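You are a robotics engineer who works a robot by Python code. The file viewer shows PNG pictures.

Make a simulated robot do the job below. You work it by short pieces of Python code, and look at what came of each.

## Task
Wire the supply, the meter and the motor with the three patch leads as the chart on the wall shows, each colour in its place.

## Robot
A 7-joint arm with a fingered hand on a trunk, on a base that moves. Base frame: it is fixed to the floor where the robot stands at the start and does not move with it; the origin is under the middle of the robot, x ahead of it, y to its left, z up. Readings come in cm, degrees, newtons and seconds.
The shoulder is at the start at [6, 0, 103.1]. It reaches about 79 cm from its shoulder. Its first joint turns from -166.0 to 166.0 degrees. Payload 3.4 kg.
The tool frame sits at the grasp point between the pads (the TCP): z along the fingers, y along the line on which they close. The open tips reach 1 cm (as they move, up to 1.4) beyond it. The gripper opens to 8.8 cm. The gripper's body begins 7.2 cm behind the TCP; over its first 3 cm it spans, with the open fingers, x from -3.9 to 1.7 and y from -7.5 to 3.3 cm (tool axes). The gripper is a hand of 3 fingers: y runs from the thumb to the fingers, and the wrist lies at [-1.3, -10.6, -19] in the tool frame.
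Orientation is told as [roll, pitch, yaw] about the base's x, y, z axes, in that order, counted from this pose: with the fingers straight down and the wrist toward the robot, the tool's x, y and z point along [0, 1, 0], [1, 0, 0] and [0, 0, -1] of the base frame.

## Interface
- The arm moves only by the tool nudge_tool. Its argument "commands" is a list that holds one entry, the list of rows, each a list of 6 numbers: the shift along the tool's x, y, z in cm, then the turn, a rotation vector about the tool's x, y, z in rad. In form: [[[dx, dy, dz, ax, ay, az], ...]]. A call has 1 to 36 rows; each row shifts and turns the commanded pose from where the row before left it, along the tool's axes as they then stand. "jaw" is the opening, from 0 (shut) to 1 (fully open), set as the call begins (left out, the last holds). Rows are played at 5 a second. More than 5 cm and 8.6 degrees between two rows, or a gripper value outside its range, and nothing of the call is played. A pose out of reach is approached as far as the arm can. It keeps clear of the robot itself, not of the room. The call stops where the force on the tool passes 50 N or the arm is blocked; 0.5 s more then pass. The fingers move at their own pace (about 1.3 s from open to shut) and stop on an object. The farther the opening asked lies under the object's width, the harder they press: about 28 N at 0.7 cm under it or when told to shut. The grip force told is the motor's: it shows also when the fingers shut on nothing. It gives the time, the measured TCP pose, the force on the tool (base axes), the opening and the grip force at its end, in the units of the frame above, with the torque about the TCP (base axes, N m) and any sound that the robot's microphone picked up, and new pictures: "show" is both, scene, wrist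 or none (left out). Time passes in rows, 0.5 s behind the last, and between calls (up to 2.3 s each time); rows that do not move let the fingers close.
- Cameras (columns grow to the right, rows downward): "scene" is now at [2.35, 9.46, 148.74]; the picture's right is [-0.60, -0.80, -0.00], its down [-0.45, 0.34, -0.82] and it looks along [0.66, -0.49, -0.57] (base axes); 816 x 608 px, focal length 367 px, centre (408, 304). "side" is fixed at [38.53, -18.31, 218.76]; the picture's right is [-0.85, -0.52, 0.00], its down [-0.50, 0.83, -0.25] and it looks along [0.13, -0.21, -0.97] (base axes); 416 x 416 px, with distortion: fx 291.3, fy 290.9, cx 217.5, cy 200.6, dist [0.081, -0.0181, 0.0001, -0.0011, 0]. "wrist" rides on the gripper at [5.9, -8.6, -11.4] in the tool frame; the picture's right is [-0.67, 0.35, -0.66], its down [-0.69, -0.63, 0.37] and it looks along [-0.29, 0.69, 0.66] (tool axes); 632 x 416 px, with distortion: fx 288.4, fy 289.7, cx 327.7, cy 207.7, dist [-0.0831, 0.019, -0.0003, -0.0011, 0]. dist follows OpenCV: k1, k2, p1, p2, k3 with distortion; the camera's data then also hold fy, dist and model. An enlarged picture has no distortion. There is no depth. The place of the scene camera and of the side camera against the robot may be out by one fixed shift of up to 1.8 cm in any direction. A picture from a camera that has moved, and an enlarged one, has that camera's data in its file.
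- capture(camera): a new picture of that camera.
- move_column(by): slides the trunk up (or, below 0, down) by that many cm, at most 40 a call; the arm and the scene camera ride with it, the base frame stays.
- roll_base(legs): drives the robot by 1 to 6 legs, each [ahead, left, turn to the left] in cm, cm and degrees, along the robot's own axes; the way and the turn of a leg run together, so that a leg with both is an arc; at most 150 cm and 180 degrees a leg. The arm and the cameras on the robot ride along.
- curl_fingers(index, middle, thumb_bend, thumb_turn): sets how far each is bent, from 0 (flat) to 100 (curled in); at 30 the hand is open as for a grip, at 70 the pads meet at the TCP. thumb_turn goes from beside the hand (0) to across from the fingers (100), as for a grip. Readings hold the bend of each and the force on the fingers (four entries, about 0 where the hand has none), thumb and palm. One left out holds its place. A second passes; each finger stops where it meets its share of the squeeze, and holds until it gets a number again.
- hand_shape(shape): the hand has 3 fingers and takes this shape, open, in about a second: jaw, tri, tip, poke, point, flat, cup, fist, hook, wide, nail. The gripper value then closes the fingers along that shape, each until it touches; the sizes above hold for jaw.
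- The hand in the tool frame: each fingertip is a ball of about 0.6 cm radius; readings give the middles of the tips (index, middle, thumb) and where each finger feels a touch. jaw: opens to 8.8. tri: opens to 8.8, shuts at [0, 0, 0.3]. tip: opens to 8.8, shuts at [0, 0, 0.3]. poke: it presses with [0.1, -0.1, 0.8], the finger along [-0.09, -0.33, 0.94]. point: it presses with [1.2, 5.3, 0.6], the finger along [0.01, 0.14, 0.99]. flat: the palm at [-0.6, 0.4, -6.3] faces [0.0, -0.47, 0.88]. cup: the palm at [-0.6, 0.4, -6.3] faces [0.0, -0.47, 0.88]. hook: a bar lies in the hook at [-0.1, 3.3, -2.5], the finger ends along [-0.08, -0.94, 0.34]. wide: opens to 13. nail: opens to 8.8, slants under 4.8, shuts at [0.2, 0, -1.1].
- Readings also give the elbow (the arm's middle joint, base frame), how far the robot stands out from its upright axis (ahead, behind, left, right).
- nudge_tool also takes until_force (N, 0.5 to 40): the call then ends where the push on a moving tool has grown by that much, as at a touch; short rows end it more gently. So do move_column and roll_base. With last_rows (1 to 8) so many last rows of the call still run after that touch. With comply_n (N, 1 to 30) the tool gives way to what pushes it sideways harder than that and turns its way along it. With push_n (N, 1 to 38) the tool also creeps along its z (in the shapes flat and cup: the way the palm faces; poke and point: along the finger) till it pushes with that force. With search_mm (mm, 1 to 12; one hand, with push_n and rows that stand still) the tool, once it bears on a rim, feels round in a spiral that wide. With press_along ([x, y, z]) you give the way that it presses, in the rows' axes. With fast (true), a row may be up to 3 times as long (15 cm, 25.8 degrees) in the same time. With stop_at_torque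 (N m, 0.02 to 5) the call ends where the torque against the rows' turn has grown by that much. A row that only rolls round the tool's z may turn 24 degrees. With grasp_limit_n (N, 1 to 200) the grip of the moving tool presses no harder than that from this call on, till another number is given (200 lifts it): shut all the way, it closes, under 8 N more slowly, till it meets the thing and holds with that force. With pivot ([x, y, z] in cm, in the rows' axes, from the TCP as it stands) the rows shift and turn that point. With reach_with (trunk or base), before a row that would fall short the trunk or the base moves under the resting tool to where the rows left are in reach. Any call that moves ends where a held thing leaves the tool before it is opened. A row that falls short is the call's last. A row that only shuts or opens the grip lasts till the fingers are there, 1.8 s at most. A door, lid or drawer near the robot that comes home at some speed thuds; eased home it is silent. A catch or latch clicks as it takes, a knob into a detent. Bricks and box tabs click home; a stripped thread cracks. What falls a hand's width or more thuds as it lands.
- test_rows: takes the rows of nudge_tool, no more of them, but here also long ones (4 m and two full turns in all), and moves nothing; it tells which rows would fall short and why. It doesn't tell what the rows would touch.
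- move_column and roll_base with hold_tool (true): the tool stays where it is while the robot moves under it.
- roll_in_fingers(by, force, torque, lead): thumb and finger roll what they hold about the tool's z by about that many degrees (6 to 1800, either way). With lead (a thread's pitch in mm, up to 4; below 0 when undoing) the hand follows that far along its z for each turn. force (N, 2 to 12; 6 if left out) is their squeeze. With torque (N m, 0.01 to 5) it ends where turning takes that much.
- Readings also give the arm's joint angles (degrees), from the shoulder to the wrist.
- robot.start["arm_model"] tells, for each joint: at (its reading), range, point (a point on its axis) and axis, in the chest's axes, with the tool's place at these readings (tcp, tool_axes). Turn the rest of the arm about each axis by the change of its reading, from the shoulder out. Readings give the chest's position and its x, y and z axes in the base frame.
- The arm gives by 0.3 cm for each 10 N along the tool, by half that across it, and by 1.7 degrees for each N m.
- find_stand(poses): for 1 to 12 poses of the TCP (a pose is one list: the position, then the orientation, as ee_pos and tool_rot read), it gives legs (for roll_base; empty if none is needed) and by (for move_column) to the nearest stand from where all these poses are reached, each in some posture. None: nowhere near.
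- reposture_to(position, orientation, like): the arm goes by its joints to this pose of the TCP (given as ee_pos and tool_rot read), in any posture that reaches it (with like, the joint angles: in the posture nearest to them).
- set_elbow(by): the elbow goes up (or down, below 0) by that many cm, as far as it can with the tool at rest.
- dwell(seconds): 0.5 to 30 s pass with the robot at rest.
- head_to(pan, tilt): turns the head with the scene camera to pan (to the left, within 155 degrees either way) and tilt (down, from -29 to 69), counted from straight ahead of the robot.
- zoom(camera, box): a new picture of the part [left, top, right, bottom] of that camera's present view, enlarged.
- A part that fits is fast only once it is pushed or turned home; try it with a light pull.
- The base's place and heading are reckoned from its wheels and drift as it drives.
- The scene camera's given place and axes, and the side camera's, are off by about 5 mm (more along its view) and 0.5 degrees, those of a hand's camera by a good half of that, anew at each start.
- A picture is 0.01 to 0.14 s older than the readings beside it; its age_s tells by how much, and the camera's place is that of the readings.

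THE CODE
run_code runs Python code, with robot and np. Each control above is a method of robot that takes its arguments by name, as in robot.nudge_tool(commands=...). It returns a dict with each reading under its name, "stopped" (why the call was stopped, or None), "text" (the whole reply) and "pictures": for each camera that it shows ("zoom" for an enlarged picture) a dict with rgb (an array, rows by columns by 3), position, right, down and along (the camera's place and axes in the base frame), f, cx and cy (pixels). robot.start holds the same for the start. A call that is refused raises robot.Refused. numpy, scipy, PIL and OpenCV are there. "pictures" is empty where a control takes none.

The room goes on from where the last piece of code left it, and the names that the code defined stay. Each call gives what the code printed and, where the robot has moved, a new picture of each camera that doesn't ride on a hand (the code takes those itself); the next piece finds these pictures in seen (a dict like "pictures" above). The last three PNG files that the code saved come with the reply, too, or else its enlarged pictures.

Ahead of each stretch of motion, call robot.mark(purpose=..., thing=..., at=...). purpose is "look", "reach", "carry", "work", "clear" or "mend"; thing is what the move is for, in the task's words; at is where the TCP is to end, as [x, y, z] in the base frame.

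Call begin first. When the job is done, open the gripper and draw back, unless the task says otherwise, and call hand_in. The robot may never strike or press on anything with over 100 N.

Request:
begin()

```text
The code runs in /workdir/runs/start0.
t: 0.0
ee_pos: [14.9, -37.37, 105.83]
tool_rot: [0.0, -0.1, 0.0]
force: [0.3, -0.3, -0.1]
wrist_torque: [0.02, 0.01, 0.01]
finger_gap: 8.77
grasp_force: 0.1
shape: jaw
bend: [30.0, 30.0, 30.0, 97.0]
finger forces: [0.0, 0.0, 0.0, 0.1, 0.0, 0.0]
fingertips: [[0.48, 4.86, 0.21], [-0.89, 4.91, 0.3], [-0.01, -4.96, 0.06]]
joint angles: [-24.7, -33.0, -94.7, 93.1, 2.7, 72.5, -74.8]
elbow: [-5.53, -8.9, 125.05]
trunk travel left (down, up): [-50.4, 8.6]
robot x, y, heading: [-0.11, -0.21, 0.2]
stands out: [24.5, 24.5, 23.8, 43.0]
chest position: [0.01, 0.01, 103.08]
chest axes: [[1.0, 0.0, 0.0011], [0.0, 1.0, 0.0001], [-0.0011, -0.0001, 1.0]]
head pan, tilt: [-36.6, 34.5]
at 0 s; pictures: scene, side
```

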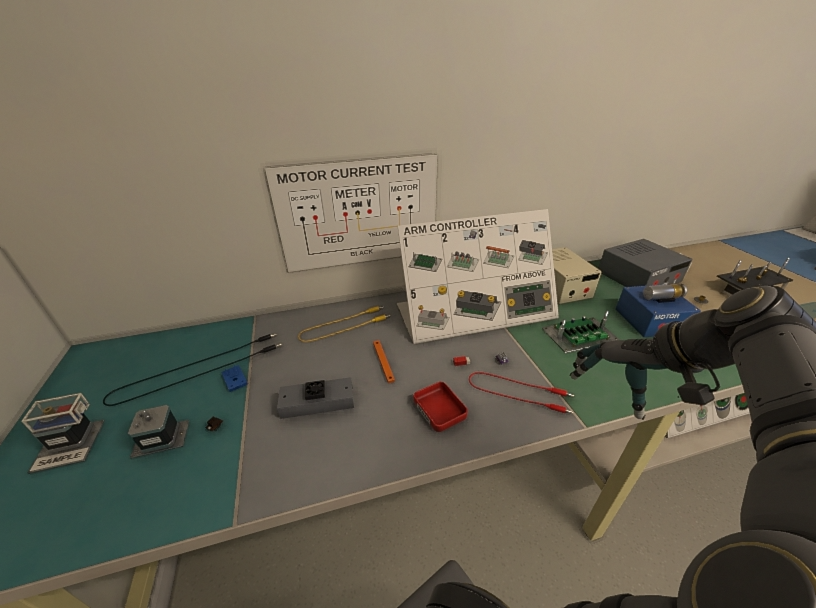

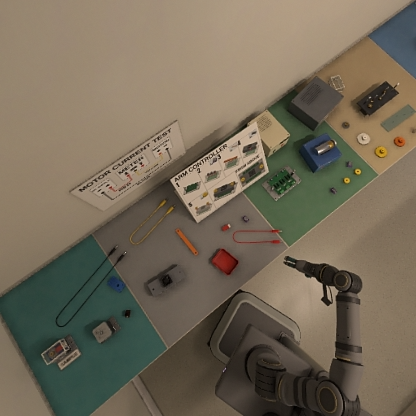

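```python
import numpy as np
from PIL import Image
print(robot.start.keys())
for k,v in robot.start.items():
    if k not in ('pictures','text'): print(k, v)
for c,p in robot.start['pictures'].items():
    print(c,{k:v for k,v in p.items() if k!='rgb'})
def save(p,name):
    Image.fromarray(p['rgb']).save(name)
z=robot.zoom(camera='scene',box=[255,140,455,290]); print(z.keys()); save(z['pictures']['zoom'],'z1.png')
print({k:v for k,v in z['pictures']['zoom'].items() if k!='rgb'})
z=robot.zoom(camera='scene',box=[530,220,730,370]); save(z['pictures']['zoom'],'z2.png')
z=robot.zoom(camera='side',box=[240,60,380,200]); save(z['pictures']['zoom'],'z3.png')
```

```text
dict_keys(['stopped', 'text', 't', 'ee_pos', 'tool_rot', 'force', 'wrist_torque', 'finger_gap', 'grasp_force', 'shape', 'bend', 'finger forces', 'fingertips', 'joint angles', 'elbow', 'trunk travel left (down, up)', 'robot x, y, heading', 'stands out', 'chest position', 'chest axes', 'head pan, tilt', 'pictures', 'arm_model'])
stopped None
t 0.0
ee_pos [14.9, -37.37, 105.83]
tool_rot [0.0, -0.1, 0.0]
force [0.3, -0.3, -0.1]
wrist_torque [0.02, 0.01, 0.01]
finger_gap 8.77
grasp_force 0.1
shape jaw
bend [30.0, 30.0, 30.0, 97.0]
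finger forces [0.0, 0.0, 0.0, 0.1, 0.0, 0.0]
fingertips [[0.48, 4.86, 0.21], [-0.89, 4.91, 0.3], [-0.01, -4.96, 0.06]]
joint angles [-24.7, -33.0, -94.7, 93.1, 2.7, 72.5, -74.8]
elbow [-5.53, -8.9, 125.05]
trunk travel left (down, up) [-50.4, 8.6]
robot x, y, heading [-0.11, -0.21, 0.2]
stands out [24.5, 24.5, 23.8, 43.0]
chest position [0.01, 0.01, 103.08]
chest axes [[1.0, 0.0, 0.0011], [0.0, 1.0, 0.0001], [-0.0011, -0.0001, 1.0]]
head pan, tilt [-36.6, 34.5]
arm_model {'at': [-24.71, -32.97, -94.71, 93.08, 2.68, 72.48, -74.81], 'range': [[-164.0, 164.0], [-84.0, 118.0], [-147.0, 147.0], [2.0, 147.0], [-164.0, 164.0], [-115.0, 115.0], [-172.0, 172.0]], 'point': [[6.1, 0.01, -15.32], [6.11, 0.01, 0.03], [2.26, -1.77, 6.59], [-5.52, -9.11, 21.73], [-3.37, -19.21, 23.7], [4.66, -38.66, 21.8], [8.87, -38.66, 16.2]], 'axis': [[-0.0011, -0.0001, -1.0], [-0.4181, 0.9084, 0.0004], [-0.4934, -0.2274, 0.8395], [0.7945, 0.275, 0.5415], [0.38, -0.9206, -0.0901], [0.7715, 0.2617, 0.5799], [0.601, -0.0007, -0.7992]], 'slides': [False, False, False, False, False, False, False], 'tcp': [15.23, -37.4, 2.81], 'tool_axes': [[0.0006, 1.0, -0.0004], [1.0, -0.0006, -0.001], [-0.001, -0.0004, -1.0]]}
scene {'position': array([  2.35,   9.46, 148.74]), 'right': array([-5.967e-01, -8.025e-01, -7.000e-04]), 'down': array([-0.4536,  0.3381, -0.8246]), 'along': array([ 0.6619, -0.4917, -0.5657]), 'f': 367.1, 'cx': 408.0, 'cy': 304.0, 'age_s': 0.042}
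wrist {'position': array([  6.5 , -31.51, 117.39]), 'right': array([ 0.3457, -0.6707,  0.6562]), 'down': array([-0.6297, -0.6843, -0.3676]), 'along': array([ 0.6957, -0.2861, -0.6589]), 'f': 288.4, 'cx': 327.7, 'cy': 207.7, 'fy': 289.7, 'dist': array([-0.0831,  0.019 , -0.0003, -0.0011,  0.    ]), 'model': 'radial', 'age_s': 0.043}
side {'position': array([ 38.53, -18.31, 218.76]), 'right': array([-0.8533, -0.5214,  0.    ]), 'down': array([-0.5047,  0.8259, -0.2514]), 'along': array([ 0.1311, -0.2145, -0.9679]), 'f': 291.3, 'cx': 217.5, 'cy': 200.6, 'fy': 290.9, 'dist': array([ 0.081 , -0.0181,  0.0001, -0.0011,  0.    ]), 'model': 'radial', 'age_s': 0.106}
dict_keys(['stopped', 'text', '4.05 times; it has an f, cx and cy of its own', 'pictures'])
{'position': array([  2.35,   9.46, 148.74]), 'right': array([-5.967e-01, -8.025e-01, -7.000e-04]), 'down': array([-0.4536,  0.3381, -0.8246]), 'along': array([ 0.6619, -0.4917, -0.5657]), 'f': 1488.0, 'cx': 622.8, 'cy': 664.7, 'age_s': 0.042}
at 0 s; pictures: z1.png, z2.png, z3.png
```

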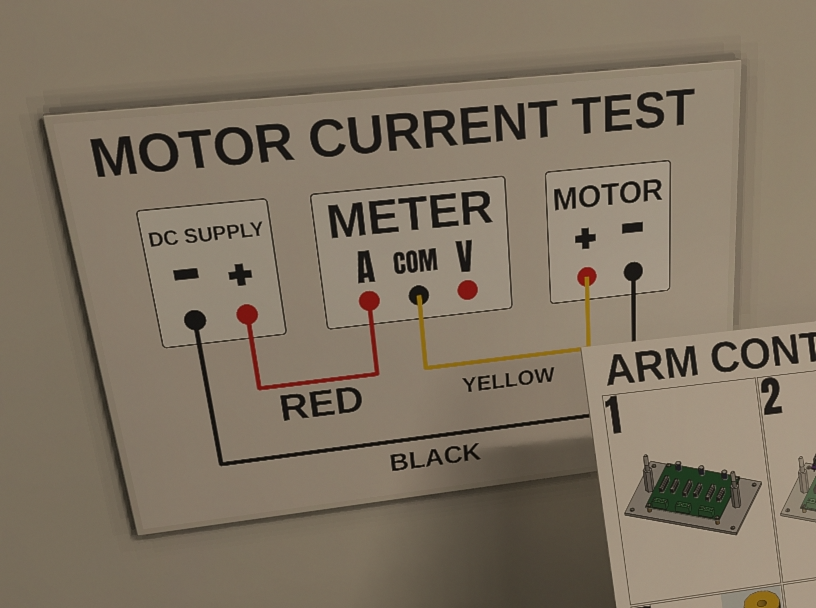

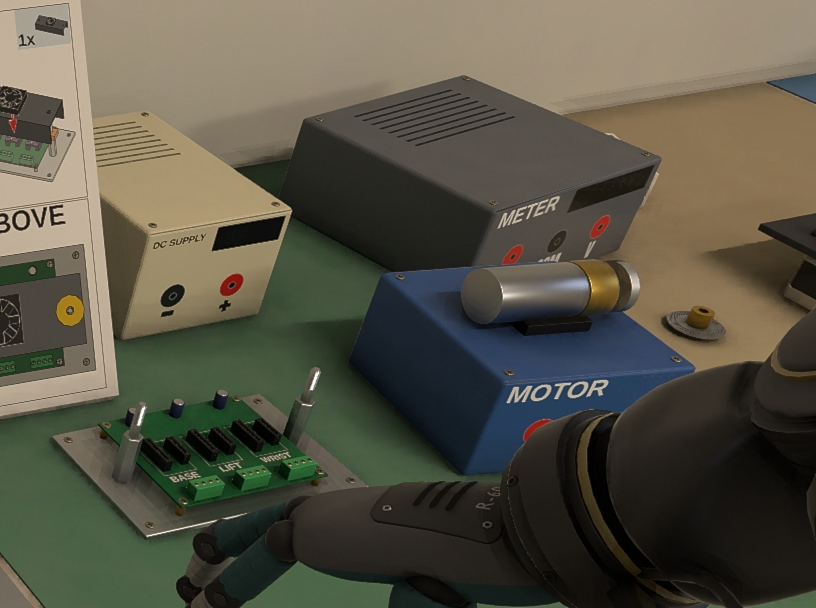

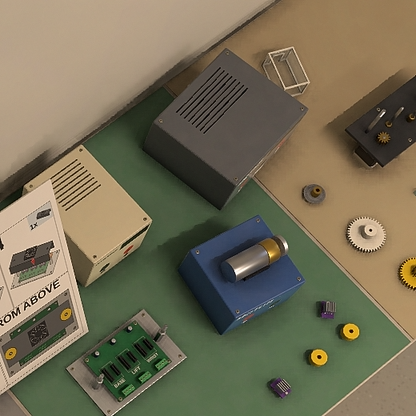

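```python
Z={}
def zm(cam,box,name):
    z=robot.zoom(camera=cam,box=box)['pictures']['zoom']; save(z,name+'.png'); Z[name]=z; return z
zm('scene',[455,340,595,445],'red_sc')
zm('scene',[240,285,400,405],'yb_sc')
zm('side',[220,200,300,280],'red_sd')
```

```text
at 0 s; pictures: red_sc.png, yb_sc.png, red_sd.png
```

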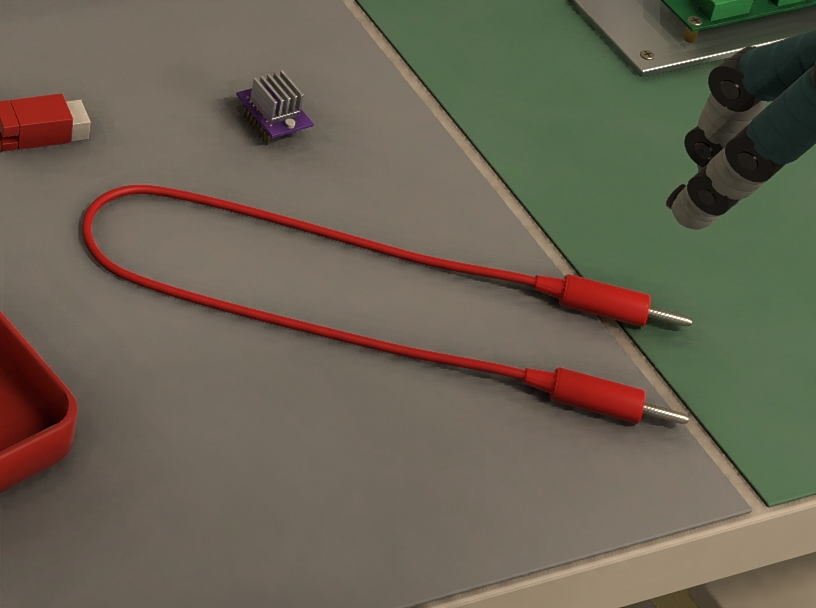

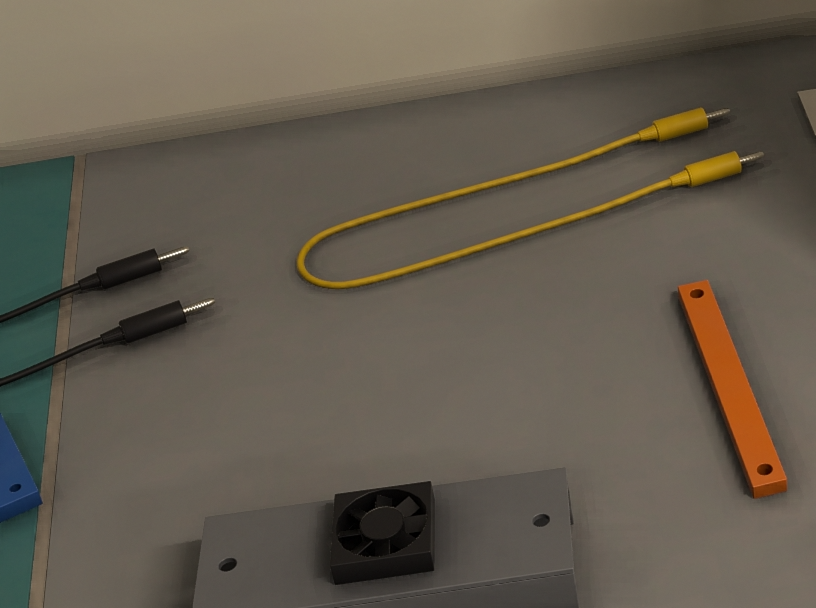

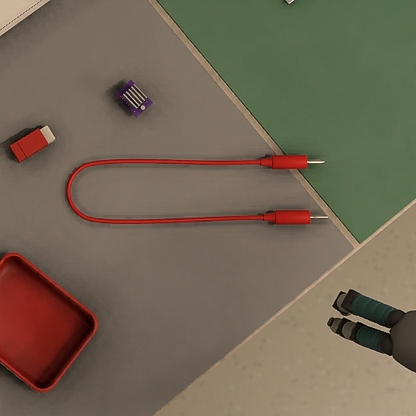

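```python
zm('side',[115,185,185,255],'y_sd')
zm('side',[45,235,145,335],'b_sd')
zm('side',[255,115,345,205],'dev_sd')
```

```text
at 0 s; pictures: y_sd.png, b_sd.png, dev_sd.png
```

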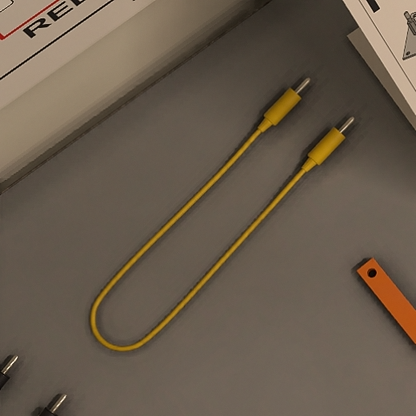

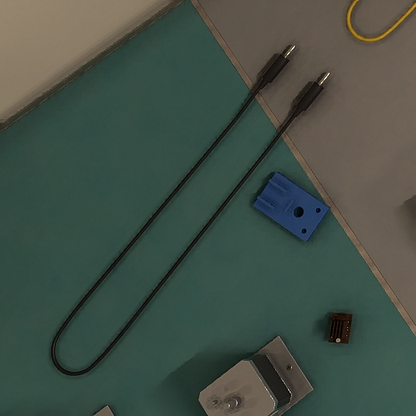

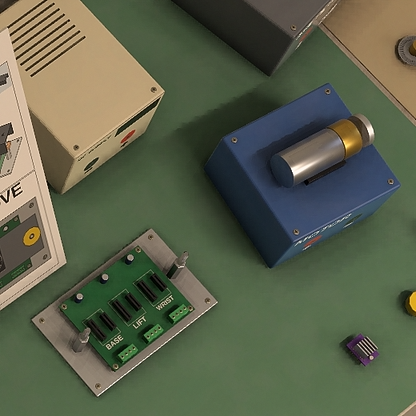

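```python
zm('scene',[545,240,681,341],'dev_sc')
zm('scene',[90,320,300,420],'b_sc')
w=robot.capture(camera='wrist')['pictures']['wrist']; save(w,'w0.png'); Z['w0']=w
```

```text
at 0 s; pictures: dev_sc.png, b_sc.png, w0.png
```

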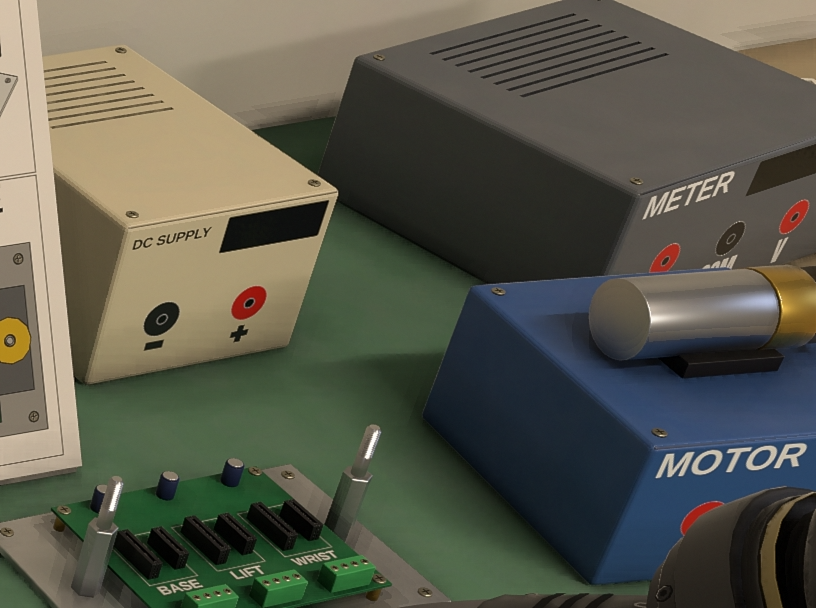

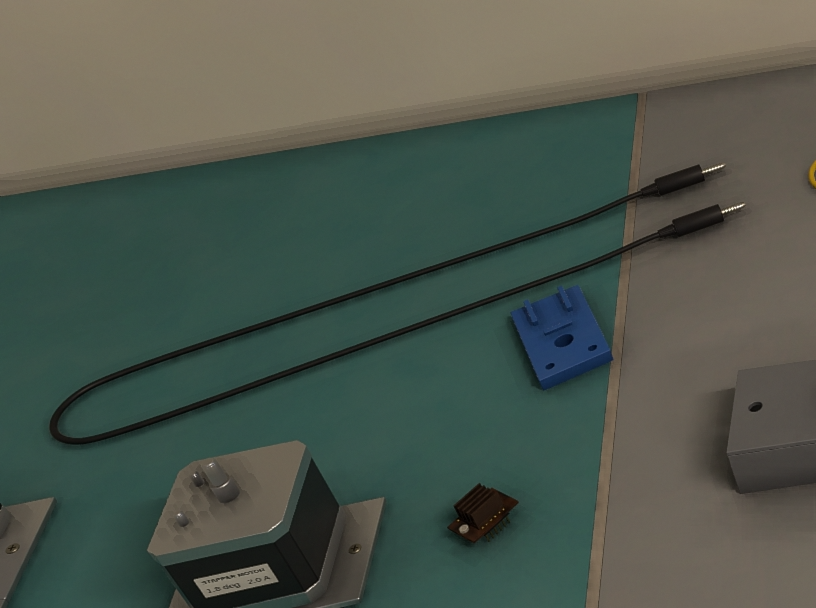

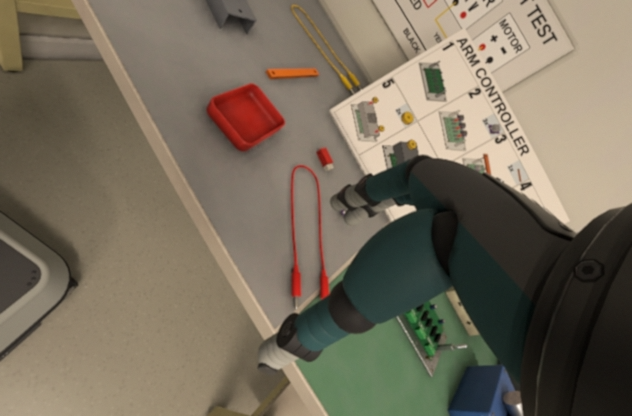

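```python
import cv2
from scipy.spatial.transform import Rotation as Rot
np.set_printoptions(precision=2,suppress=True,linewidth=160)
def ray(p,u,v):
    if 'dist' in p and p['dist'] is not None:
        K=np.array([[p['f'],0,p['cx']],[0,p.get('fy',p['f']),p['cy']],[0,0,1.]])
        x,y=cv2.undistortPointsIter(np.array([[[u,v]]],float),K,np.array(p['dist'],float),None,None,(3,50,1e-9))[0,0]
    else:
        x=(u-p['cx'])/p['f']; y=(v-p['cy'])/p.get('fy',p['f'])
    d=x*np.array(p['right'])+y*np.array(p['down'])+np.array(p['along'])
    return np.array(p['position'],float), d/np.linalg.norm(d)
def proj(p,X):
    X=np.array(X,float)-p['position']
    c=np.array([X@p['right'],X@p['down'],X@p['along']])
    x,y=c[0]/c[2],c[1]/c[2]
    if 'dist' in p and p['dist'] is not None:
        k1,k2,p1,p2,k3=p['dist']; r2=x*x+y*y; s=1+k1*r2+k2*r2*r2+k3*r2**3
        x,y=x*s+2*p1*x*y+p2*(r2+2*x*x), y*s+p1*(r2+2*y*y)+2*p2*x*y
    return np.array([p['f']*x+p['cx'],p.get('fy',p['f'])*y+p['cy']])
def tri(*obs):
    A=np.zeros((3,3));b=np.zeros(3);rs=[]
    for p,u,v in obs:
        if isinstance(p,str): p=Z[p]
        o,d=ray(p,u,v); M=np.eye(3)-np.outer(d,d); A+=M;b+=M@o;rs.append((o,M))
    X=np.linalg.solve(A,b)
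    return X,[round(float(np.linalg.norm(M@(X-o))),2) for o,M in rs]
def onz(p,u,v,z):
    if isinstance(p,str): p=Z[p]
    o,d=ray(p,u,v); return o+d*(z-o[2])/d[2]
pts={
'red1 tip':[('red_sc',692,323),('red_sd',325,161.5)],
'red1 front':[('red_sc',647,311),('red_sd',308,162)],
'red1 back':[('red_sc',565,291),('red_sd',273,162)],
'red2 tip':[('red_sc',688,420),('red_sd',328,217)],
'red2 front':[('red_sc',641,407),('red_sd',310,217)],
'red2 back':[('red_sc',555,384),('red_sd',275,217.5)],
'y1 tip':[('yb_sc',729,111),('y_sd',309,79)],
'y1 back':[('yb_sc',657,130),('y_sd',270,120)],
'y2 tip':[('yb_sc',764,155),('y_sd',353,118)],
'y2 back':[('yb_sc',688,175),('y_sd',313,159)],
'b1 tip':[('yb_sc',189,250),('b_sd',294,45)],
'b2 tip':[('yb_sc',214,301),('b_sd',329,73)],
'orange hole':[('yb_sc',697,293),('y_sd',372,273)],
'sup screw FL':[('dev_sc',132,214),('dev_sd',77,150)],
'sup screw FR':[('dev_sc',314,183),('dev_sd',154,90)],
'sup -':[('dev_sc',161,319),('dev_sd',91,166)],
'sup +':[('dev_sc',249,302),('dev_sd',128,137)],
'mot screw BL':[('dev_sc',498,291),('dev_sd',235,140)],
'mot screw FL':[('dev_sc',659,432),('dev_sd',298,230)],
'mot bottom FL':[('dev_sc',592,582),('dev_sd',272,267)],
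'sup bottom FL':[('dev_sc',87,383),('dev_sd',60,194)],
'meter screw FL':[('dev_sc',635,181),('dev_sd',293,29)],
}
for k,o in pts.items(): print(k,*tri(*o))
```

```text
red1 tip [ 23.99 -50.25  88.84] [0.04, 0.04]
red1 front [ 25.26 -49.42  88.89] [0.0, 0.0]
red1 back [ 27.75 -47.92  88.74] [0.07, 0.07]
red2 tip [ 21.53 -46.19  88.88] [0.04, 0.04]
red2 front [ 22.84 -45.39  88.86] [0.04, 0.04]
red2 back [ 25.31 -43.84  88.82] [0.09, 0.09]
y1 tip [ 76.39 -36.35  88.22] [0.28, 0.28]
y1 back [ 77.12 -32.03  88.31] [0.26, 0.26]
y2 tip [ 71.73 -35.54  88.21] [0.3, 0.3]
y2 back [ 72.57 -31.19  88.28] [0.26, 0.26]
b1 tip [83.26 -7.23 87.73] [0.4, 0.4]
b2 tip [78.35 -6.76 87.9 ] [0.37, 0.37]
orange hole [ 63.81 -26.17  88.49] [0.25, 0.25]
sup screw FL [ 47.16 -78.79  97.52] [0.08, 0.08]
sup screw FR [ 43.78 -88.37  97.47] [0.09, 0.09]
sup - [ 45.47 -80.87  91.81] [0.13, 0.13]
sup + [ 43.8  -85.62  91.82] [0.12, 0.12]
mot screw BL [ 34.54 -88.57  95.98] [0.05, 0.05]
mot screw FL [ 25.07 -83.34  95.85] [0.02, 0.02]
mot bottom FL [ 24.72 -82.16  88.7 ] [0.01, 0.01]
sup bottom FL [ 46.84 -78.13  88.48] [0.2, 0.2]
meter screw FL [  35.09 -101.8    96.98] [0.1, 0.1]
at 0 s; pictures: none, as the robot has not moved
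```

```python
def projN(p,X):
    X=X-p['position']
    c=np.stack([X@p['right'],X@p['down'],X@p['along']],-1)
    x,y=c[...,0]/c[...,2],c[...,1]/c[...,2]
    if 'dist' in p and p['dist'] is not None:
        k1,k2,p1,p2,k3=p['dist']; r2=x*x+y*y; s=1+k1*r2+k2*r2*r2+k3*r2**3
        x,y=x*s+2*p1*x*y+p2*(r2+2*x*x), y*s+p1*(r2+2*y*y)+2*p2*x*y
    return p['f']*x+p['cx'],p.get('fy',p['f'])*y+p['cy']
def plan(ps,xr,yr,z,s,name,step=10):
    H=int((xr[1]-xr[0])*s);W=int((yr[1]-yr[0])*s)
    xx=xr[1]-np.arange(H)/s; yy=yr[1]-np.arange(W)/s
    X=np.stack([np.repeat(xx[:,None],W,1),np.repeat(yy[None],H,0),np.full((H,W),z)],-1)
    out=np.zeros((H,W,3),np.uint8)
    for p in ps:
        u,v=projN(p,X); h,w=p['rgb'].shape[:2]
        im=cv2.remap(p['rgb'],u.astype('f'),v.astype('f'),cv2.INTER_LINEAR)
        m=(u>=0)&(u<w-1)&(v>=0)&(v<h-1); out[m]=im[m]
    out=np.clip(out.astype(float)*1.35,0,255).astype(np.uint8)
    for x in range(int(np.ceil(xr[0]/step)*step),int(xr[1])+1,step):
        r=int((xr[1]-x)*s); cv2.line(out,(0,r),(12,r),(255,255,255),1); cv2.putText(out,str(x),(14,r+4),0,0.4,(255,255,0),1)
        for y in range(int(np.ceil(yr[0]/step)*step),int(yr[1])+1,step):
            c=int((yr[1]-y)*s); cv2.drawMarker(out,(c,r),(0,255,255),0,5,1)
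    for y in range(int(np.ceil(yr[0]/step)*step),int(yr[1])+1,step):
        c=int((yr[1]-y)*s); cv2.putText(out,str(y),(c-12,12),0,0.4,(255,255,0),1)
    Image.fromarray(out).save(name)
tiles=[]
for l in range(0,416,104):
    for t in range(0,416,104):
        if (l,t) in [(0,0),(104,0)]: continue
        tiles.append(robot.zoom(camera='side',box=[l,t,l+104,t+104])['pictures']['zoom'])
plan([robot.start['pictures']['side']]+tiles,(-30,105),(-140,50),88.3,7,'plan.png')
```

```text
at 0 s; pictures: plan.png
```

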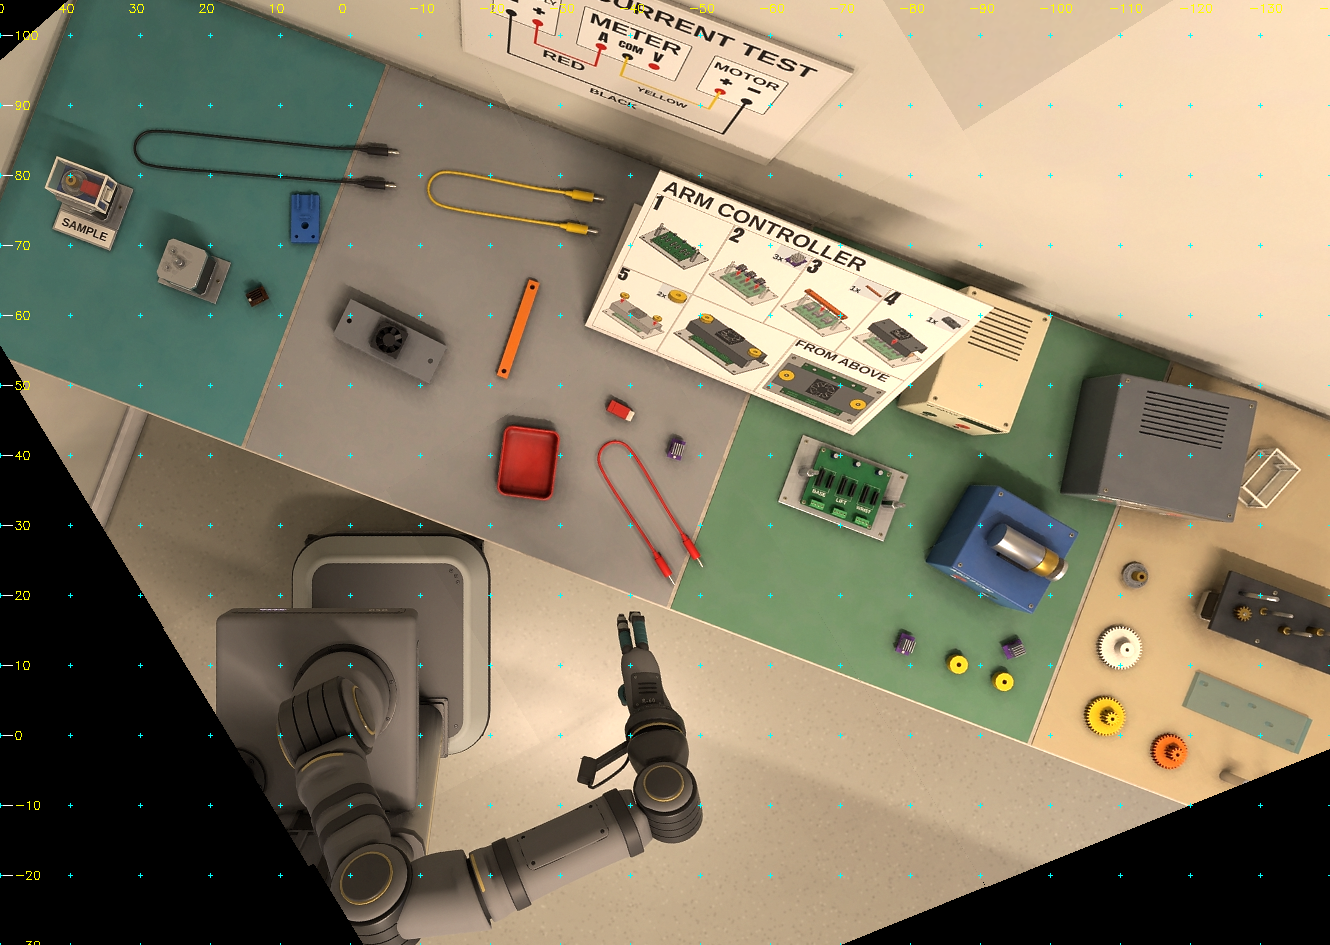

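```python
zm('side',[195,270,375,416],'rob_sd')
zm('scene',[520,380,816,600],'leg_sc')
zm('scene',[0,460,520,608],'leg2_sc')
```

```text
at 0 s; pictures: rob_sd.png, leg_sc.png, leg2_sc.png
```

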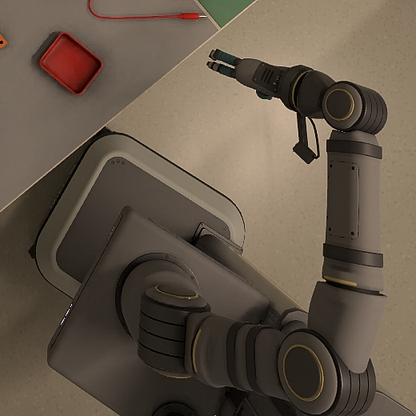

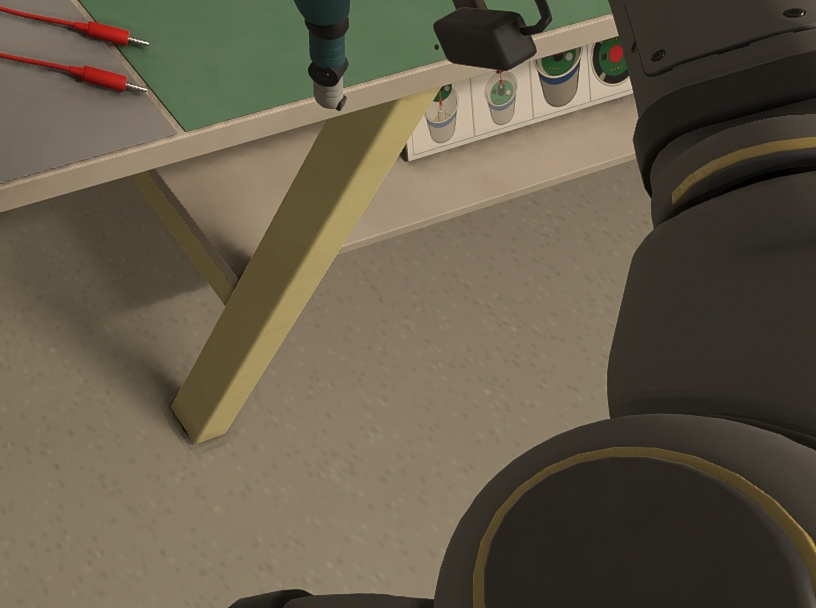

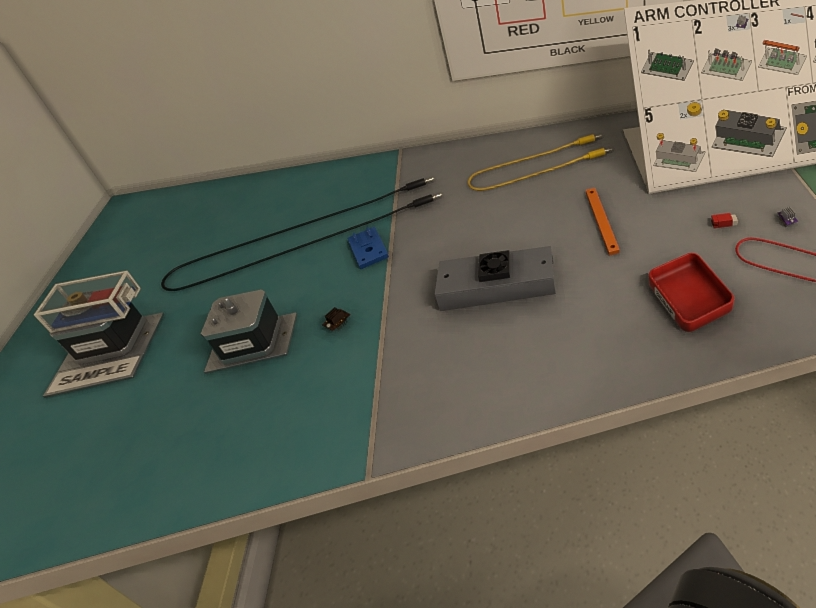

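```python
ZT=88.3
e1=onz('red_sc',766,507,ZT); e2=onz('leg2_sc',368,480,ZT); e3=onz('leg_sc',605,17,ZT)
print(e1,e2,e3)
d=e2-e1; TH=np.degrees(np.arctan2(d[1],d[0]))-90; print('bench normal heading',TH)
def toB(X):
    c,s=np.cos(np.radians(TH)),np.sin(np.radians(TH)); X=np.array(X,float)
    return np.array([c*X[0]+s*X[1],-s*X[0]+c*X[1],*X[2:]])
def frB(U):
    c,s=np.cos(np.radians(TH)),np.sin(np.radians(TH)); U=np.array(U,float)
    return np.array([c*U[0]-s*U[1],s*U[0]+c*U[1],*U[2:]])
print('edge',toB(e1),toB(e2),toB(e3))
for px in [(172,405),(193,443),(225,434)]: print('leg foot',toB(onz('leg_sc',*px,0)))
print('platform corner',tri(('leg2_sc',710,534),('rob_sd',124,207)))
for z in (10,15,20,25,30): print('shelf edge',z,toB(onz('leg_sc',345,248,z)),toB(onz('leg_sc',632,156,z)))
print('left leg',toB(onz('leg2_sc',60,585,80)),toB(onz('leg2_sc',215,600,20)))
for z in (10,20,25,30,35): print('base',z,onz('rob_sd',110,135,z),onz('rob_sd',40,270,z),onz('rob_sd',243,215,z),onz('rob_sd',70,185,z),onz('rob_sd',180,175,z))
for z in (80,85,88): print('plat',z,onz('rob_sd',124,207,z),onz('rob_sd',48,360,z))
for k,o in pts.items(): print(k,toB(tri(*o)[0]))
```

```text
[ 18.01 -45.62  88.3 ] [40.32 14.7  88.3 ] [  4.11 -82.44  88.3 ]
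bench normal heading -20.30074919610702
edge [ 32.72 -36.54  88.3 ] [32.72 27.77 88.3 ] [ 32.46 -75.89  88.3 ]
leg foot [ 44.76 -72.7    0.  ]
leg foot [ 39.92 -72.26   0.  ]
leg foot [ 39.64 -77.15   0.  ]
platform corner (array([17.44, -9.23, 86.89]), [0.52, 0.52])
shelf edge 10 [  52.85 -105.55   10.  ] [  52.63 -161.58   10.  ]
shelf edge 15 [  50.9 -101.4   15. ] [  50.7  -155.41   15.  ]
shelf edge 20 [ 48.96 -97.24  20.  ] [  48.76 -149.24   20.  ]
shelf edge 25 [ 47.02 -93.09  25.  ] [  46.82 -143.07   25.  ]
shelf edge 30 [ 45.07 -88.94  30.  ] [  44.89 -136.89   30.  ]
left leg [35.53 58.4  80.  ] [56.93 72.87 20.  ]
base 10 [ 18.9  -18.11  10.  ] [17.46 22.87 10.  ] [-23.97 -19.03  10.  ] [21.77 -0.39 10.  ] [ -3.69 -19.1   10.  ]
base 20 [ 19.84 -18.11  20.  ] [18.47 20.9  20.  ] [-20.98 -19.    20.  ] [22.58 -1.25 20.  ] [ -1.66 -19.06  20.  ]
base 25 [ 20.31 -18.12  25.  ] [18.97 19.91 25.  ] [-19.48 -18.98  25.  ] [22.98 -1.68 25.  ] [ -0.65 -19.04  25.  ]
base 30 [ 20.78 -18.12  30.  ] [19.48 18.93 30.  ] [-17.99 -18.96  30.  ] [23.38 -2.11 30.  ] [  0.36 -19.02  30.  ]
base 35 [ 21.25 -18.13  35.  ] [19.98 17.94 35.  ] [-16.49 -18.95  35.  ] [23.78 -2.54 35.  ] [  1.37 -19.    35.  ]
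plat 80 [16.72 -8.37 80.  ] [15.59 20.8  80.  ]
plat 85 [17.51 -8.73 85.  ] [16.42 19.4  85.  ]
plat 88 [17.98 -8.94 88.  ] [16.92 18.55 88.  ]
red1 tip [ 39.94 -38.81  88.84]
red1 front [ 40.83 -37.58  88.89]
red1 back [ 42.66 -35.32  88.74]
red2 tip [ 36.21 -35.85  88.88]
red2 front [ 37.17 -34.65  88.86]
red2 back [ 38.95 -32.34  88.82]
y1 tip [84.26 -7.59 88.22]
y1 back [83.44 -3.28 88.31]
y2 tip [79.6  -8.45 88.21]
y2 back [78.89 -4.08 88.28]
b1 tip [80.59 22.11 87.73]
b2 tip [75.83 20.84 87.9 ]
orange hole [68.92 -2.41 88.49]
sup screw FL [ 71.57 -57.53  97.52]
sup screw FR [ 71.72 -67.69  97.47]
sup - [ 70.7  -60.07  91.81]
sup + [ 70.78 -65.1   91.82]
mot screw BL [ 63.13 -71.09  95.98]
mot screw FL [ 52.43 -69.47  95.85]
mot bottom FL [ 51.69 -68.49  88.7 ]
sup bottom FL [ 71.04 -57.03  88.48]
meter screw FL [ 68.23 -83.3   96.98]
at 0 s; pictures: none, as the robot has not moved
```

```python
zm('scene',[370,195,580,351],'st_sc')
zm('side',[160,110,280,230],'st_sd')
zm('scene',[555,335,691,436],'fin_sc')
```

```text
at 0 s; pictures: st_sc.png, st_sd.png, fin_sc.png
```

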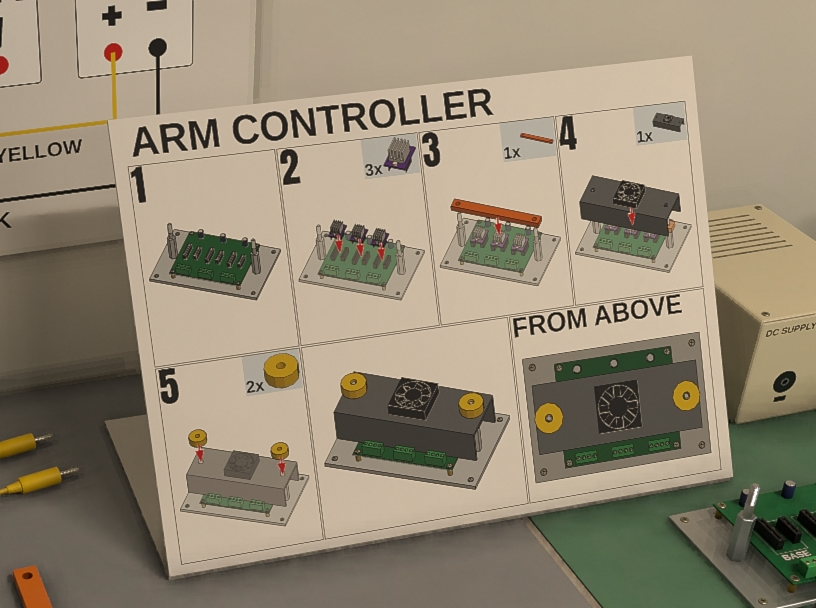

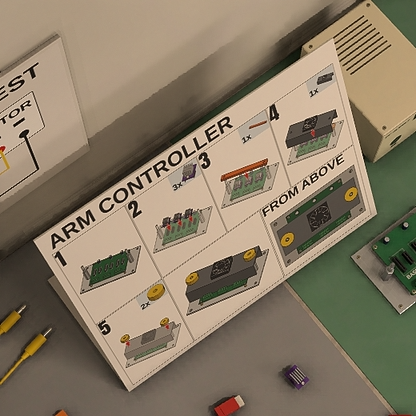

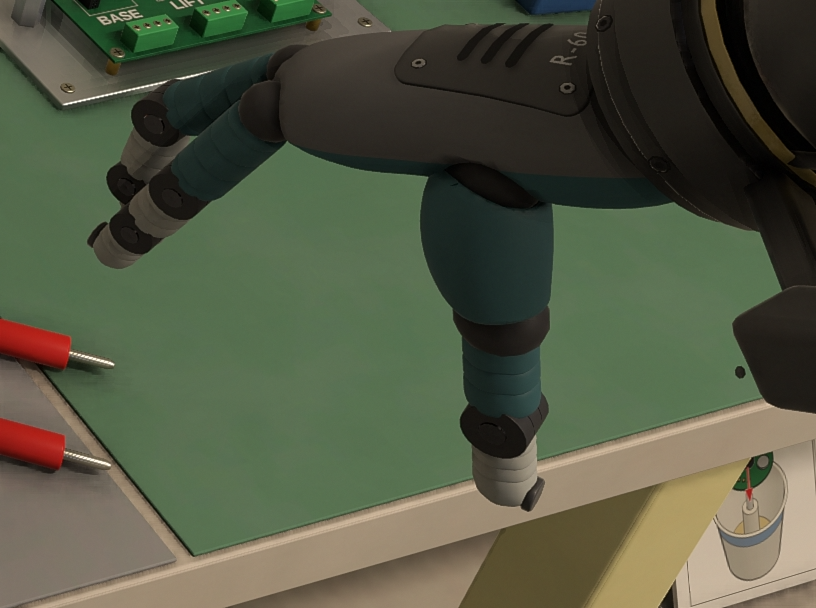

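```python
R0=np.array([[0,1,0],[1,0,0],[0,0,-1.]]).T
def Rof(rpy): return Rot.from_euler('xyz',rpy,degrees=True).as_matrix()@R0
def rpyof(R): return Rot.from_matrix(R@R0.T).as_euler('xyz',degrees=True)
S=robot.start
for n,a,b in [('TL',(108,120),(33,238)),('TR',(692,56),(332,39)),('BL',(170,577),(130,390)),('BR',(733,478),(378,215)),('foot',(106,421),(48,280))]:
    X,e=tri(('st_sc',*a),('st_sd',*b)); print(n,toB(X),e)
tips=np.array(S['ee_pos'])+np.array(S['fingertips'])@Rof(S['tool_rot']).T
print(tips)
for t in tips: print('scene',proj(Z['fin_sc'],t),'side',proj(Z['red_sd'],t),'wrist',proj(Z['w0'],t))
for k in ['red2 tip','red2 back','red1 back','orange hole','y2 back']:
    print(k,proj(Z['w0'],tri(*pts[k])[0]))
im=cv2.resize(Z['w0']['rgb'][140:380,230:410],None,fx=4,fy=4,interpolation=cv2.INTER_CUBIC); Image.fromarray(im).save('a.png')
zm('side',[272,240,312,280],'fin_sd')
for t in tips: print('side',proj(Z['fin_sd'],t))
```

```text
TL [ 81.87 -11.86 113.43] [0.1, 0.1]
TR [ 79.84 -52.87 114.1 ] [0.13, 0.13]
BL [ 66.55 -11.46  88.11] [0.13, 0.13]
BR [ 64.72 -52.37  88.86] [0.06, 0.06]
foot [ 85.27 -12.02  88.03] [0.26, 0.26]
[[ 19.76 -36.89 105.63]
 [ 19.81 -38.26 105.54]
 [  9.94 -37.38 105.76]]
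scene [124.97 264.56] side [339.39 312.31] wrist [335.09 202.3 ]
scene [151.76 243.58] side [347.34 295.74] wrist [348.2  216.75]
scene [509.77 494.72] side [463.4  378.69] wrist [267.55 355.21]
red2 tip [296.31 302.57]
red2 back [295.45 265.47]
red1 back [324.38 270.73]
orange hole [314.15  63.62]
y2 back [342.98  71.61]
side [140.27 210.32]
side [156.17 177.18]
side [388.29 343.08]
at 0 s; pictures: a.png, fin_sd.png
```

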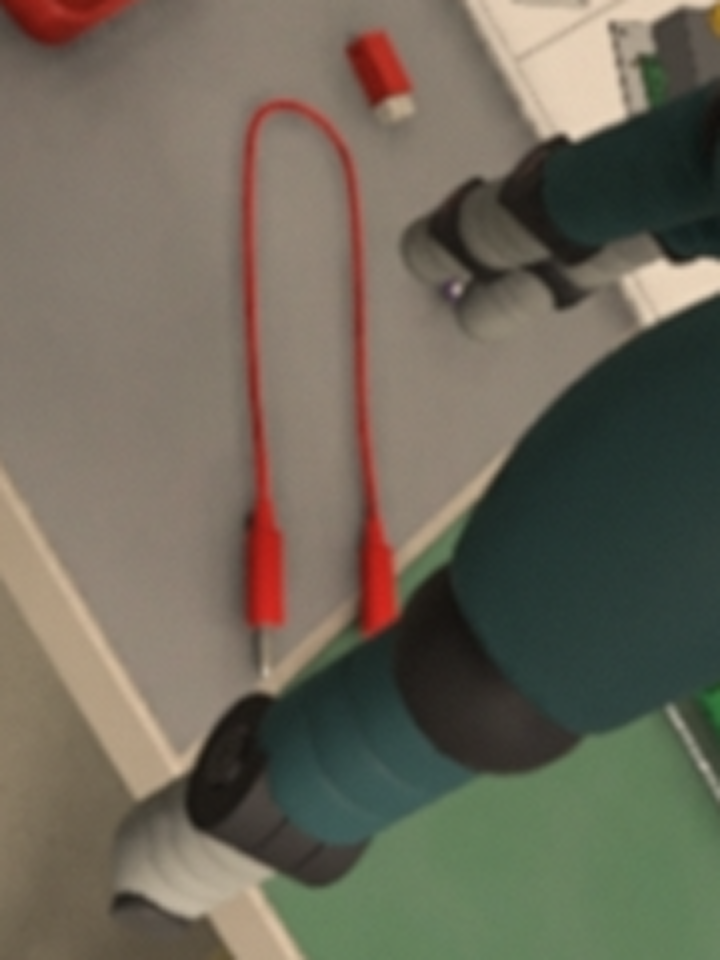

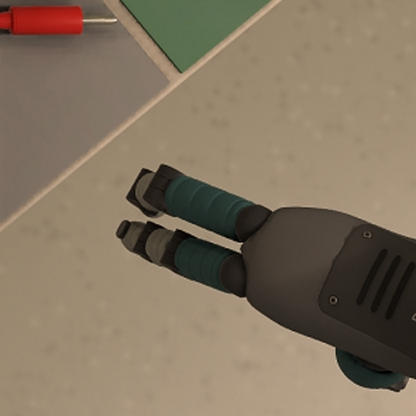

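```python
from scipy.optimize import least_squares
AM=S['arm_model']; Q0=np.array(AM['at']); RNG=np.array(AM['range']); PT=np.array(AM['point']); AX=np.array(AM['axis']); AX/=np.linalg.norm(AX,axis=1)[:,None]
TCP0=np.array(AM['tcp']); RT0=np.array(AM['tool_axes']).T
def fk(q,full=False):
    R=np.eye(3); t=np.zeros(3); P=[]
    for i in range(7):
        P.append(R@PT[i]+t)
        Ri=Rot.from_rotvec(AX[i]*np.radians(q[i]-Q0[i])).as_matrix()
        t=t+R@(PT[i]-Ri@PT[i]); R=R@Ri
    return (R@TCP0+t,R@RT0,np.array(P)) if full else (R@TCP0+t,R@RT0)
def Rz(a): return Rot.from_euler('z',a,degrees=True).as_matrix()
def Rtool(yaw,lean=0,up=0):
    # yaw about vertical; lean: fingers' tips tilt toward the pin (-x); up: fingers swing forward about the plug axis
    return Rz(yaw)@R0@Rot.from_euler('x',-up,degrees=True).as_matrix()@Rot.from_euler('y',-lean,degrees=True).as_matrix()
print(Rtool(0,10,0)[:,2],Rtool(0,0,30)[:,2])
def ik(p,R,q0,w=0.02):
    def f(q):
        a,B=fk(q)
        return np.r_[a-p,30*Rot.from_matrix(B@R.T).as_rotvec(),w*np.radians(q-q0)*10]
    r=least_squares(f,np.clip(q0,RNG[:,0]+1e-3,RNG[:,1]-1e-3),bounds=(RNG[:,0],RNG[:,1]))
    return r.x,np.linalg.norm(r.fun[:6])
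def follow(base,zc,way,q,n=6,show=True):
    prev=None
    for p,ang in way:
        p=np.array(p,float); ang=np.array(ang,float)
        for s in (np.linspace(0,1,n+1)[1:] if prev is not None else [1]):
            pp=p if prev is None else prev[0]+(p-prev[0])*s; aa=ang if prev is None else prev[1]+(ang-prev[1])*s
            q,e=ik(pp-np.array([base[0],base[1],zc]),Rtool(*aa),q)
        prev=(p,ang); P=fk(q,True)[2]+np.array([base[0],base[1],zc])
        if show: print(p,ang,'err %.2f'%e,'q',q.round(0),'elb',P[3].round(0),'wr',P[5].round(0))
    return q
q=follow((12,-8),111,[((27,-45,113.8),(0,0,0)),((55,-10,112),(-10,8,0)),((79,-5,100),(-10,8,0)),((79,-5,88.3),(-10,8,0)),((76,0,110),(-10,8,15)),((70,4,142),(-10,8,60)),((50,0,146),(20,8,60))],Q0)
print()
q=follow((12,-66),111,[((50,-58,146),(20,8,60)),((46,-58,125),(50,8,25)),((46,-71,95),(81,8,0)),((49.5,-72,91.5),(81,8,0)),((46,-65,102),(100,8,0)),((44,-50,95),(180,8,0)),((44,-50,88.3),(180,8,0)),((50,-60,112),(150,8,0)),((64,-90,108),(101,8,0)),((67,-90.3,91.5),(101,8,0))],q)
```

```text
[ 0.   -0.17 -0.98] [ 0.5   0.   -0.87]
[ 27.  -45.  113.8] [0. 0. 0.] err 0.00 q [-23. -33. -94.  94.   3.  72. -75.] elb [  6. -17. 133.] wr [ 16. -46. 133.]
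[ 55. -10. 112.] [-10.   8.   0.] err 0.00 q [ 11. -17.  12. 124. -16.  38.  18.] elb [ 14.  -6. 137.] wr [ 45.  -7. 131.]
[ 79.  -5. 100.] [-10.   8.   0.] err 0.00 q [ -0.  46.  12.  66. -39.  40.  37.] elb [ 39.  -7. 127.] wr [ 69.  -2. 119.]
[79.  -5.  88.3] [-10.   8.   0.] err 0.00 q [ -5.  57.   4.  68. -45.  27.  49.] elb [ 42.  -6. 122.] wr [ 69.  -2. 107.]
[ 76.   0. 110.] [-10.   8.  15.] err 0.00 q [-16.  26.  -1.  84. -51.  34.  58.] elb [ 32.  -4. 133.] wr [ 61.   4. 126.]
[ 70.   4. 142.] [-10.   8.  60.] err 0.00 q [-30.   2.  -1.  84. -97.  45.  88.] elb [ 22.  -6. 137.] wr [ 49.   9. 142.]
[ 50.   0. 146.] [20.  8. 60.] err 0.00 q [-52. -50. -13. 114. -70.  30.  47.] elb [  8. -22. 130.] wr [ 29.  -6. 146.]

[ 50. -58. 146.] [20.  8. 60.] err 0.00 q [-52. -50. -13. 114. -70.  30.  47.] elb [  8. -80. 130.] wr [ 29. -64. 146.]
[ 46. -58. 125.] [50.  8. 25.] err 0.00 q [-81. -74. -32. 129. -47.  56.   3.] elb [ 16. -90. 121.] wr [ 34. -71. 138.]
[ 46. -71.  95.] [81.  8.  0.] err 0.00 q [-72. -84. -86. 133. -54.  63. -65.] elb [ 14. -92. 114.] wr [ 43. -81. 114.]
[ 49.5 -72.   91.5] [81.  8.  0.] err 0.00 q [-80. -84. -93. 125. -56.  59. -69.] elb [ 17. -92. 114.] wr [ 46. -82. 110.]
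[ 46. -65. 102.] [100.   8.   0.] err 0.00 q [-87. -80. -74. 128. -42.  73. -69.] elb [ 20. -92. 117.] wr [ 46. -76. 121.]
[ 44. -50.  95.] [180.   8.   0.] err 0.00 q [-142.  -84.  -88.  108.  -47.   96. -111.] elb [ 41. -79. 114.] wr [ 55. -51. 114.]
[ 44.  -50.   88.3] [180.   8.   0.] err 0.00 q [-143.  -84. -100.  108.  -50.   87. -118.] elb [ 41. -79. 113.] wr [ 55. -51. 107.]
[ 50. -60. 112.] [150.   8.   0.] err 0.00 q [-124.  -66.  -75.   91.  -26.  106. -101.] elb [ 34. -84. 122.] wr [ 58. -66. 131.]
[ 64. -90. 108.] [101.   8.   0.] err 2.29 q [-137.  -68. -137.   17.   -5.  115. -124.] elb [ 38. -81. 119.] wr [ 62. -99. 127.]
[ 67.  -90.3  91.5] [101.   8.   0.] err 2.57 q [-140.  -84. -145.   14.   -2.  102. -133.] elb [ 40. -81. 111.] wr [ 65. -99. 111.]
at 0 s; pictures: none, as the robot has not moved
```

```python
def ik_sw(p,R,sw,seeds=None):
    # elbow swivel sw: 0 = elbow on top, + = elbow to the right
    SH=PT[1]; W=p+R@(RT0.T@(PT[5]-TCP0)); n=(W-SH)/np.linalg.norm(W-SH)
    up=np.array([0,0,1.])-n*n[2]; up/=np.linalg.norm(up); rt=np.cross(n,up)
    side=np.cos(np.radians(sw))*rt-np.sin(np.radians(sw))*up; want=np.cos(np.radians(sw))*up+np.sin(np.radians(sw))*rt
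    out=[]
    az=-np.degrees(np.arctan2(n[1],n[0]))
    for s in seeds or [[az+sw*.5,45,-sw,70,a,b,c] for a,b,c in [(0,50,0),(-90,70,-40),(90,70,40),(-40,80,-120)]]:
        def f(q):
            a,B,P=fk(q,True); e=P[3]-SH; e=e-n*(e@n); e/=np.linalg.norm(e)
            return np.r_[a-p,30*Rot.from_matrix(B@R.T).as_rotvec(),3*(e-want)]
        r=least_squares(f,np.clip(s,RNG[:,0]+1e-3,RNG[:,1]-1e-3),bounds=(RNG[:,0],RNG[:,1]),max_nfev=40)
        if np.linalg.norm(r.fun)<0.05 and not any(np.abs(r.x-o).max()<2 for o in out): out.append(r.x)
    return out
base=np.array([11,-76,108.])
for nm,p,a in [('sup-',(68.7,-60,91.5),(90,8,0)),('COM',(67,-90.3,91.5),(101,8,0)),('COM hi',(63,-90.3,106),(101,8,0)),('mot+',(49.5,-72,91.5),(81,8,0)),('pick180',(44,-52,88.5),(180,8,0)),('pick150',(44,-52,88.5),(150,8,0)),('pick210',(44,-52,88.5),(210,8,0)),('pick0',(44,-52,88.5),(0,8,0)),('red1',(41.7,-36.5,88.5),(-38,8,0))]:
    for sw in (-30,0,30,60):
        print(nm,sw,[o.round(0) for o in ik_sw(np.array(p)-base,Rtool(*a),sw)])
```

```text
sup- -30 [array([ -29.,   55.,  -38.,   71.,   74.,   71., -119.])]
sup- 0 [array([  -6.,   48.,   -0.,   71.,   44.,   57., -110.])]
sup- 30 [array([ 16.,  55.,  38.,  71.,   8.,  50., -93.])]
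sup- 60 [array([ 29.,  69.,  67.,  71., -30.,  53., -73.]), array([ 29.,  69.,  68.,  71., 150., -53., 107.])]
COM -30 [array([  16.,   71.,  -32.,   36.,   61.,  101., -139.])]
COM 0 [array([  26.,   68.,    0.,   36.,   33.,   94., -133.])]
COM 30 [array([  37.,   71.,   32.,   36.,    5.,   92., -125.])]
COM 60 [array([  44.,   78.,   62.,   36.,  -24.,   93., -117.])]
COM hi -30 [array([  13.,   52.,  -37.,   44.,   60.,  113., -135.])]
COM hi 0 [array([  28.,   48.,    0.,   44.,   34.,  105., -128.])]
COM hi 30 [array([  43.,   52.,   37.,   44.,    8.,  101., -118.])]
COM hi 60 [array([  52.,   62.,   69.,   44.,  -18.,  102., -108.])]
mot+ -30 [array([ -55.,   31.,  -73.,  131.,   78.,   71., -149.])]
mot+ 0 [array([  12.,   11.,    0.,  131.,   55.,   48., -138.])]
mot+ 30 [array([  80.,   31.,   73.,  131.,   14.,   33., -106.])]
mot+ 60 [array([ 87.,  60.,  86., 131., -38.,  39., -63.]), array([ 87.,  60.,  86., 131., 142., -39., 117.])]
pick180 -30 []
pick180 0 [array([ -31.,   38.,   -0.,   95.,   25.,   78., -164.])]
pick180 30 [array([   1.,   47.,   43.,   95.,   -3.,   74., -143.])]
pick180 60 [array([  17.,   67.,   70.,   95.,  -30.,   80., -123.])]
pick150 -30 [array([ -66.,   42.,  -48.,  108.,   63.,   82., -165.])]
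pick150 0 [array([ -26.,   31.,   -0.,  108.,   39.,   64., -151.])]
pick150 30 [array([  14.,   42.,   48.,  108.,    6.,   56., -127.])]
pick150 60 [array([  29.,   65.,   73.,  108.,  -28.,   60., -101.])]
pick210 -30 [array([-66.,  51., -40.,  87.,  34.,  94., 163.])]
pick210 0 []
pick210 30 [array([  -9.,   51.,   40.,   87.,  -14.,   87., -161.])]
pick210 60 [array([   6.,   69.,   68.,   87.,  -37.,   95., -144.])]
pick0 -30 [array([-117.,   34.,  -63.,  131.,  -17.,   20.,   74.])]
pick0 0 [array([-58.,  17.,  -0., 131., -68.,  38., 113.])]
pick0 30 [array([  2.,  34.,  63., 131., -89.,  62., 119.])]
pick0 60 [array([  14.,   61.,   80.,  131., -105.,   87.,  116.])]
red1 -30 [array([-93.,  57., -37.,  73.,  -4.,  74., 103.])]
red1 0 [array([-70.,  51.,  -0.,  73., -33.,  79., 119.])]
red1 30 [array([-48.,  57.,  37.,  73., -60.,  91., 130.])]
red1 60 [array([-34.,  72.,  66.,  73., -84., 106., 135.])]
at 0 s; pictures: none, as the robot has not moved
```

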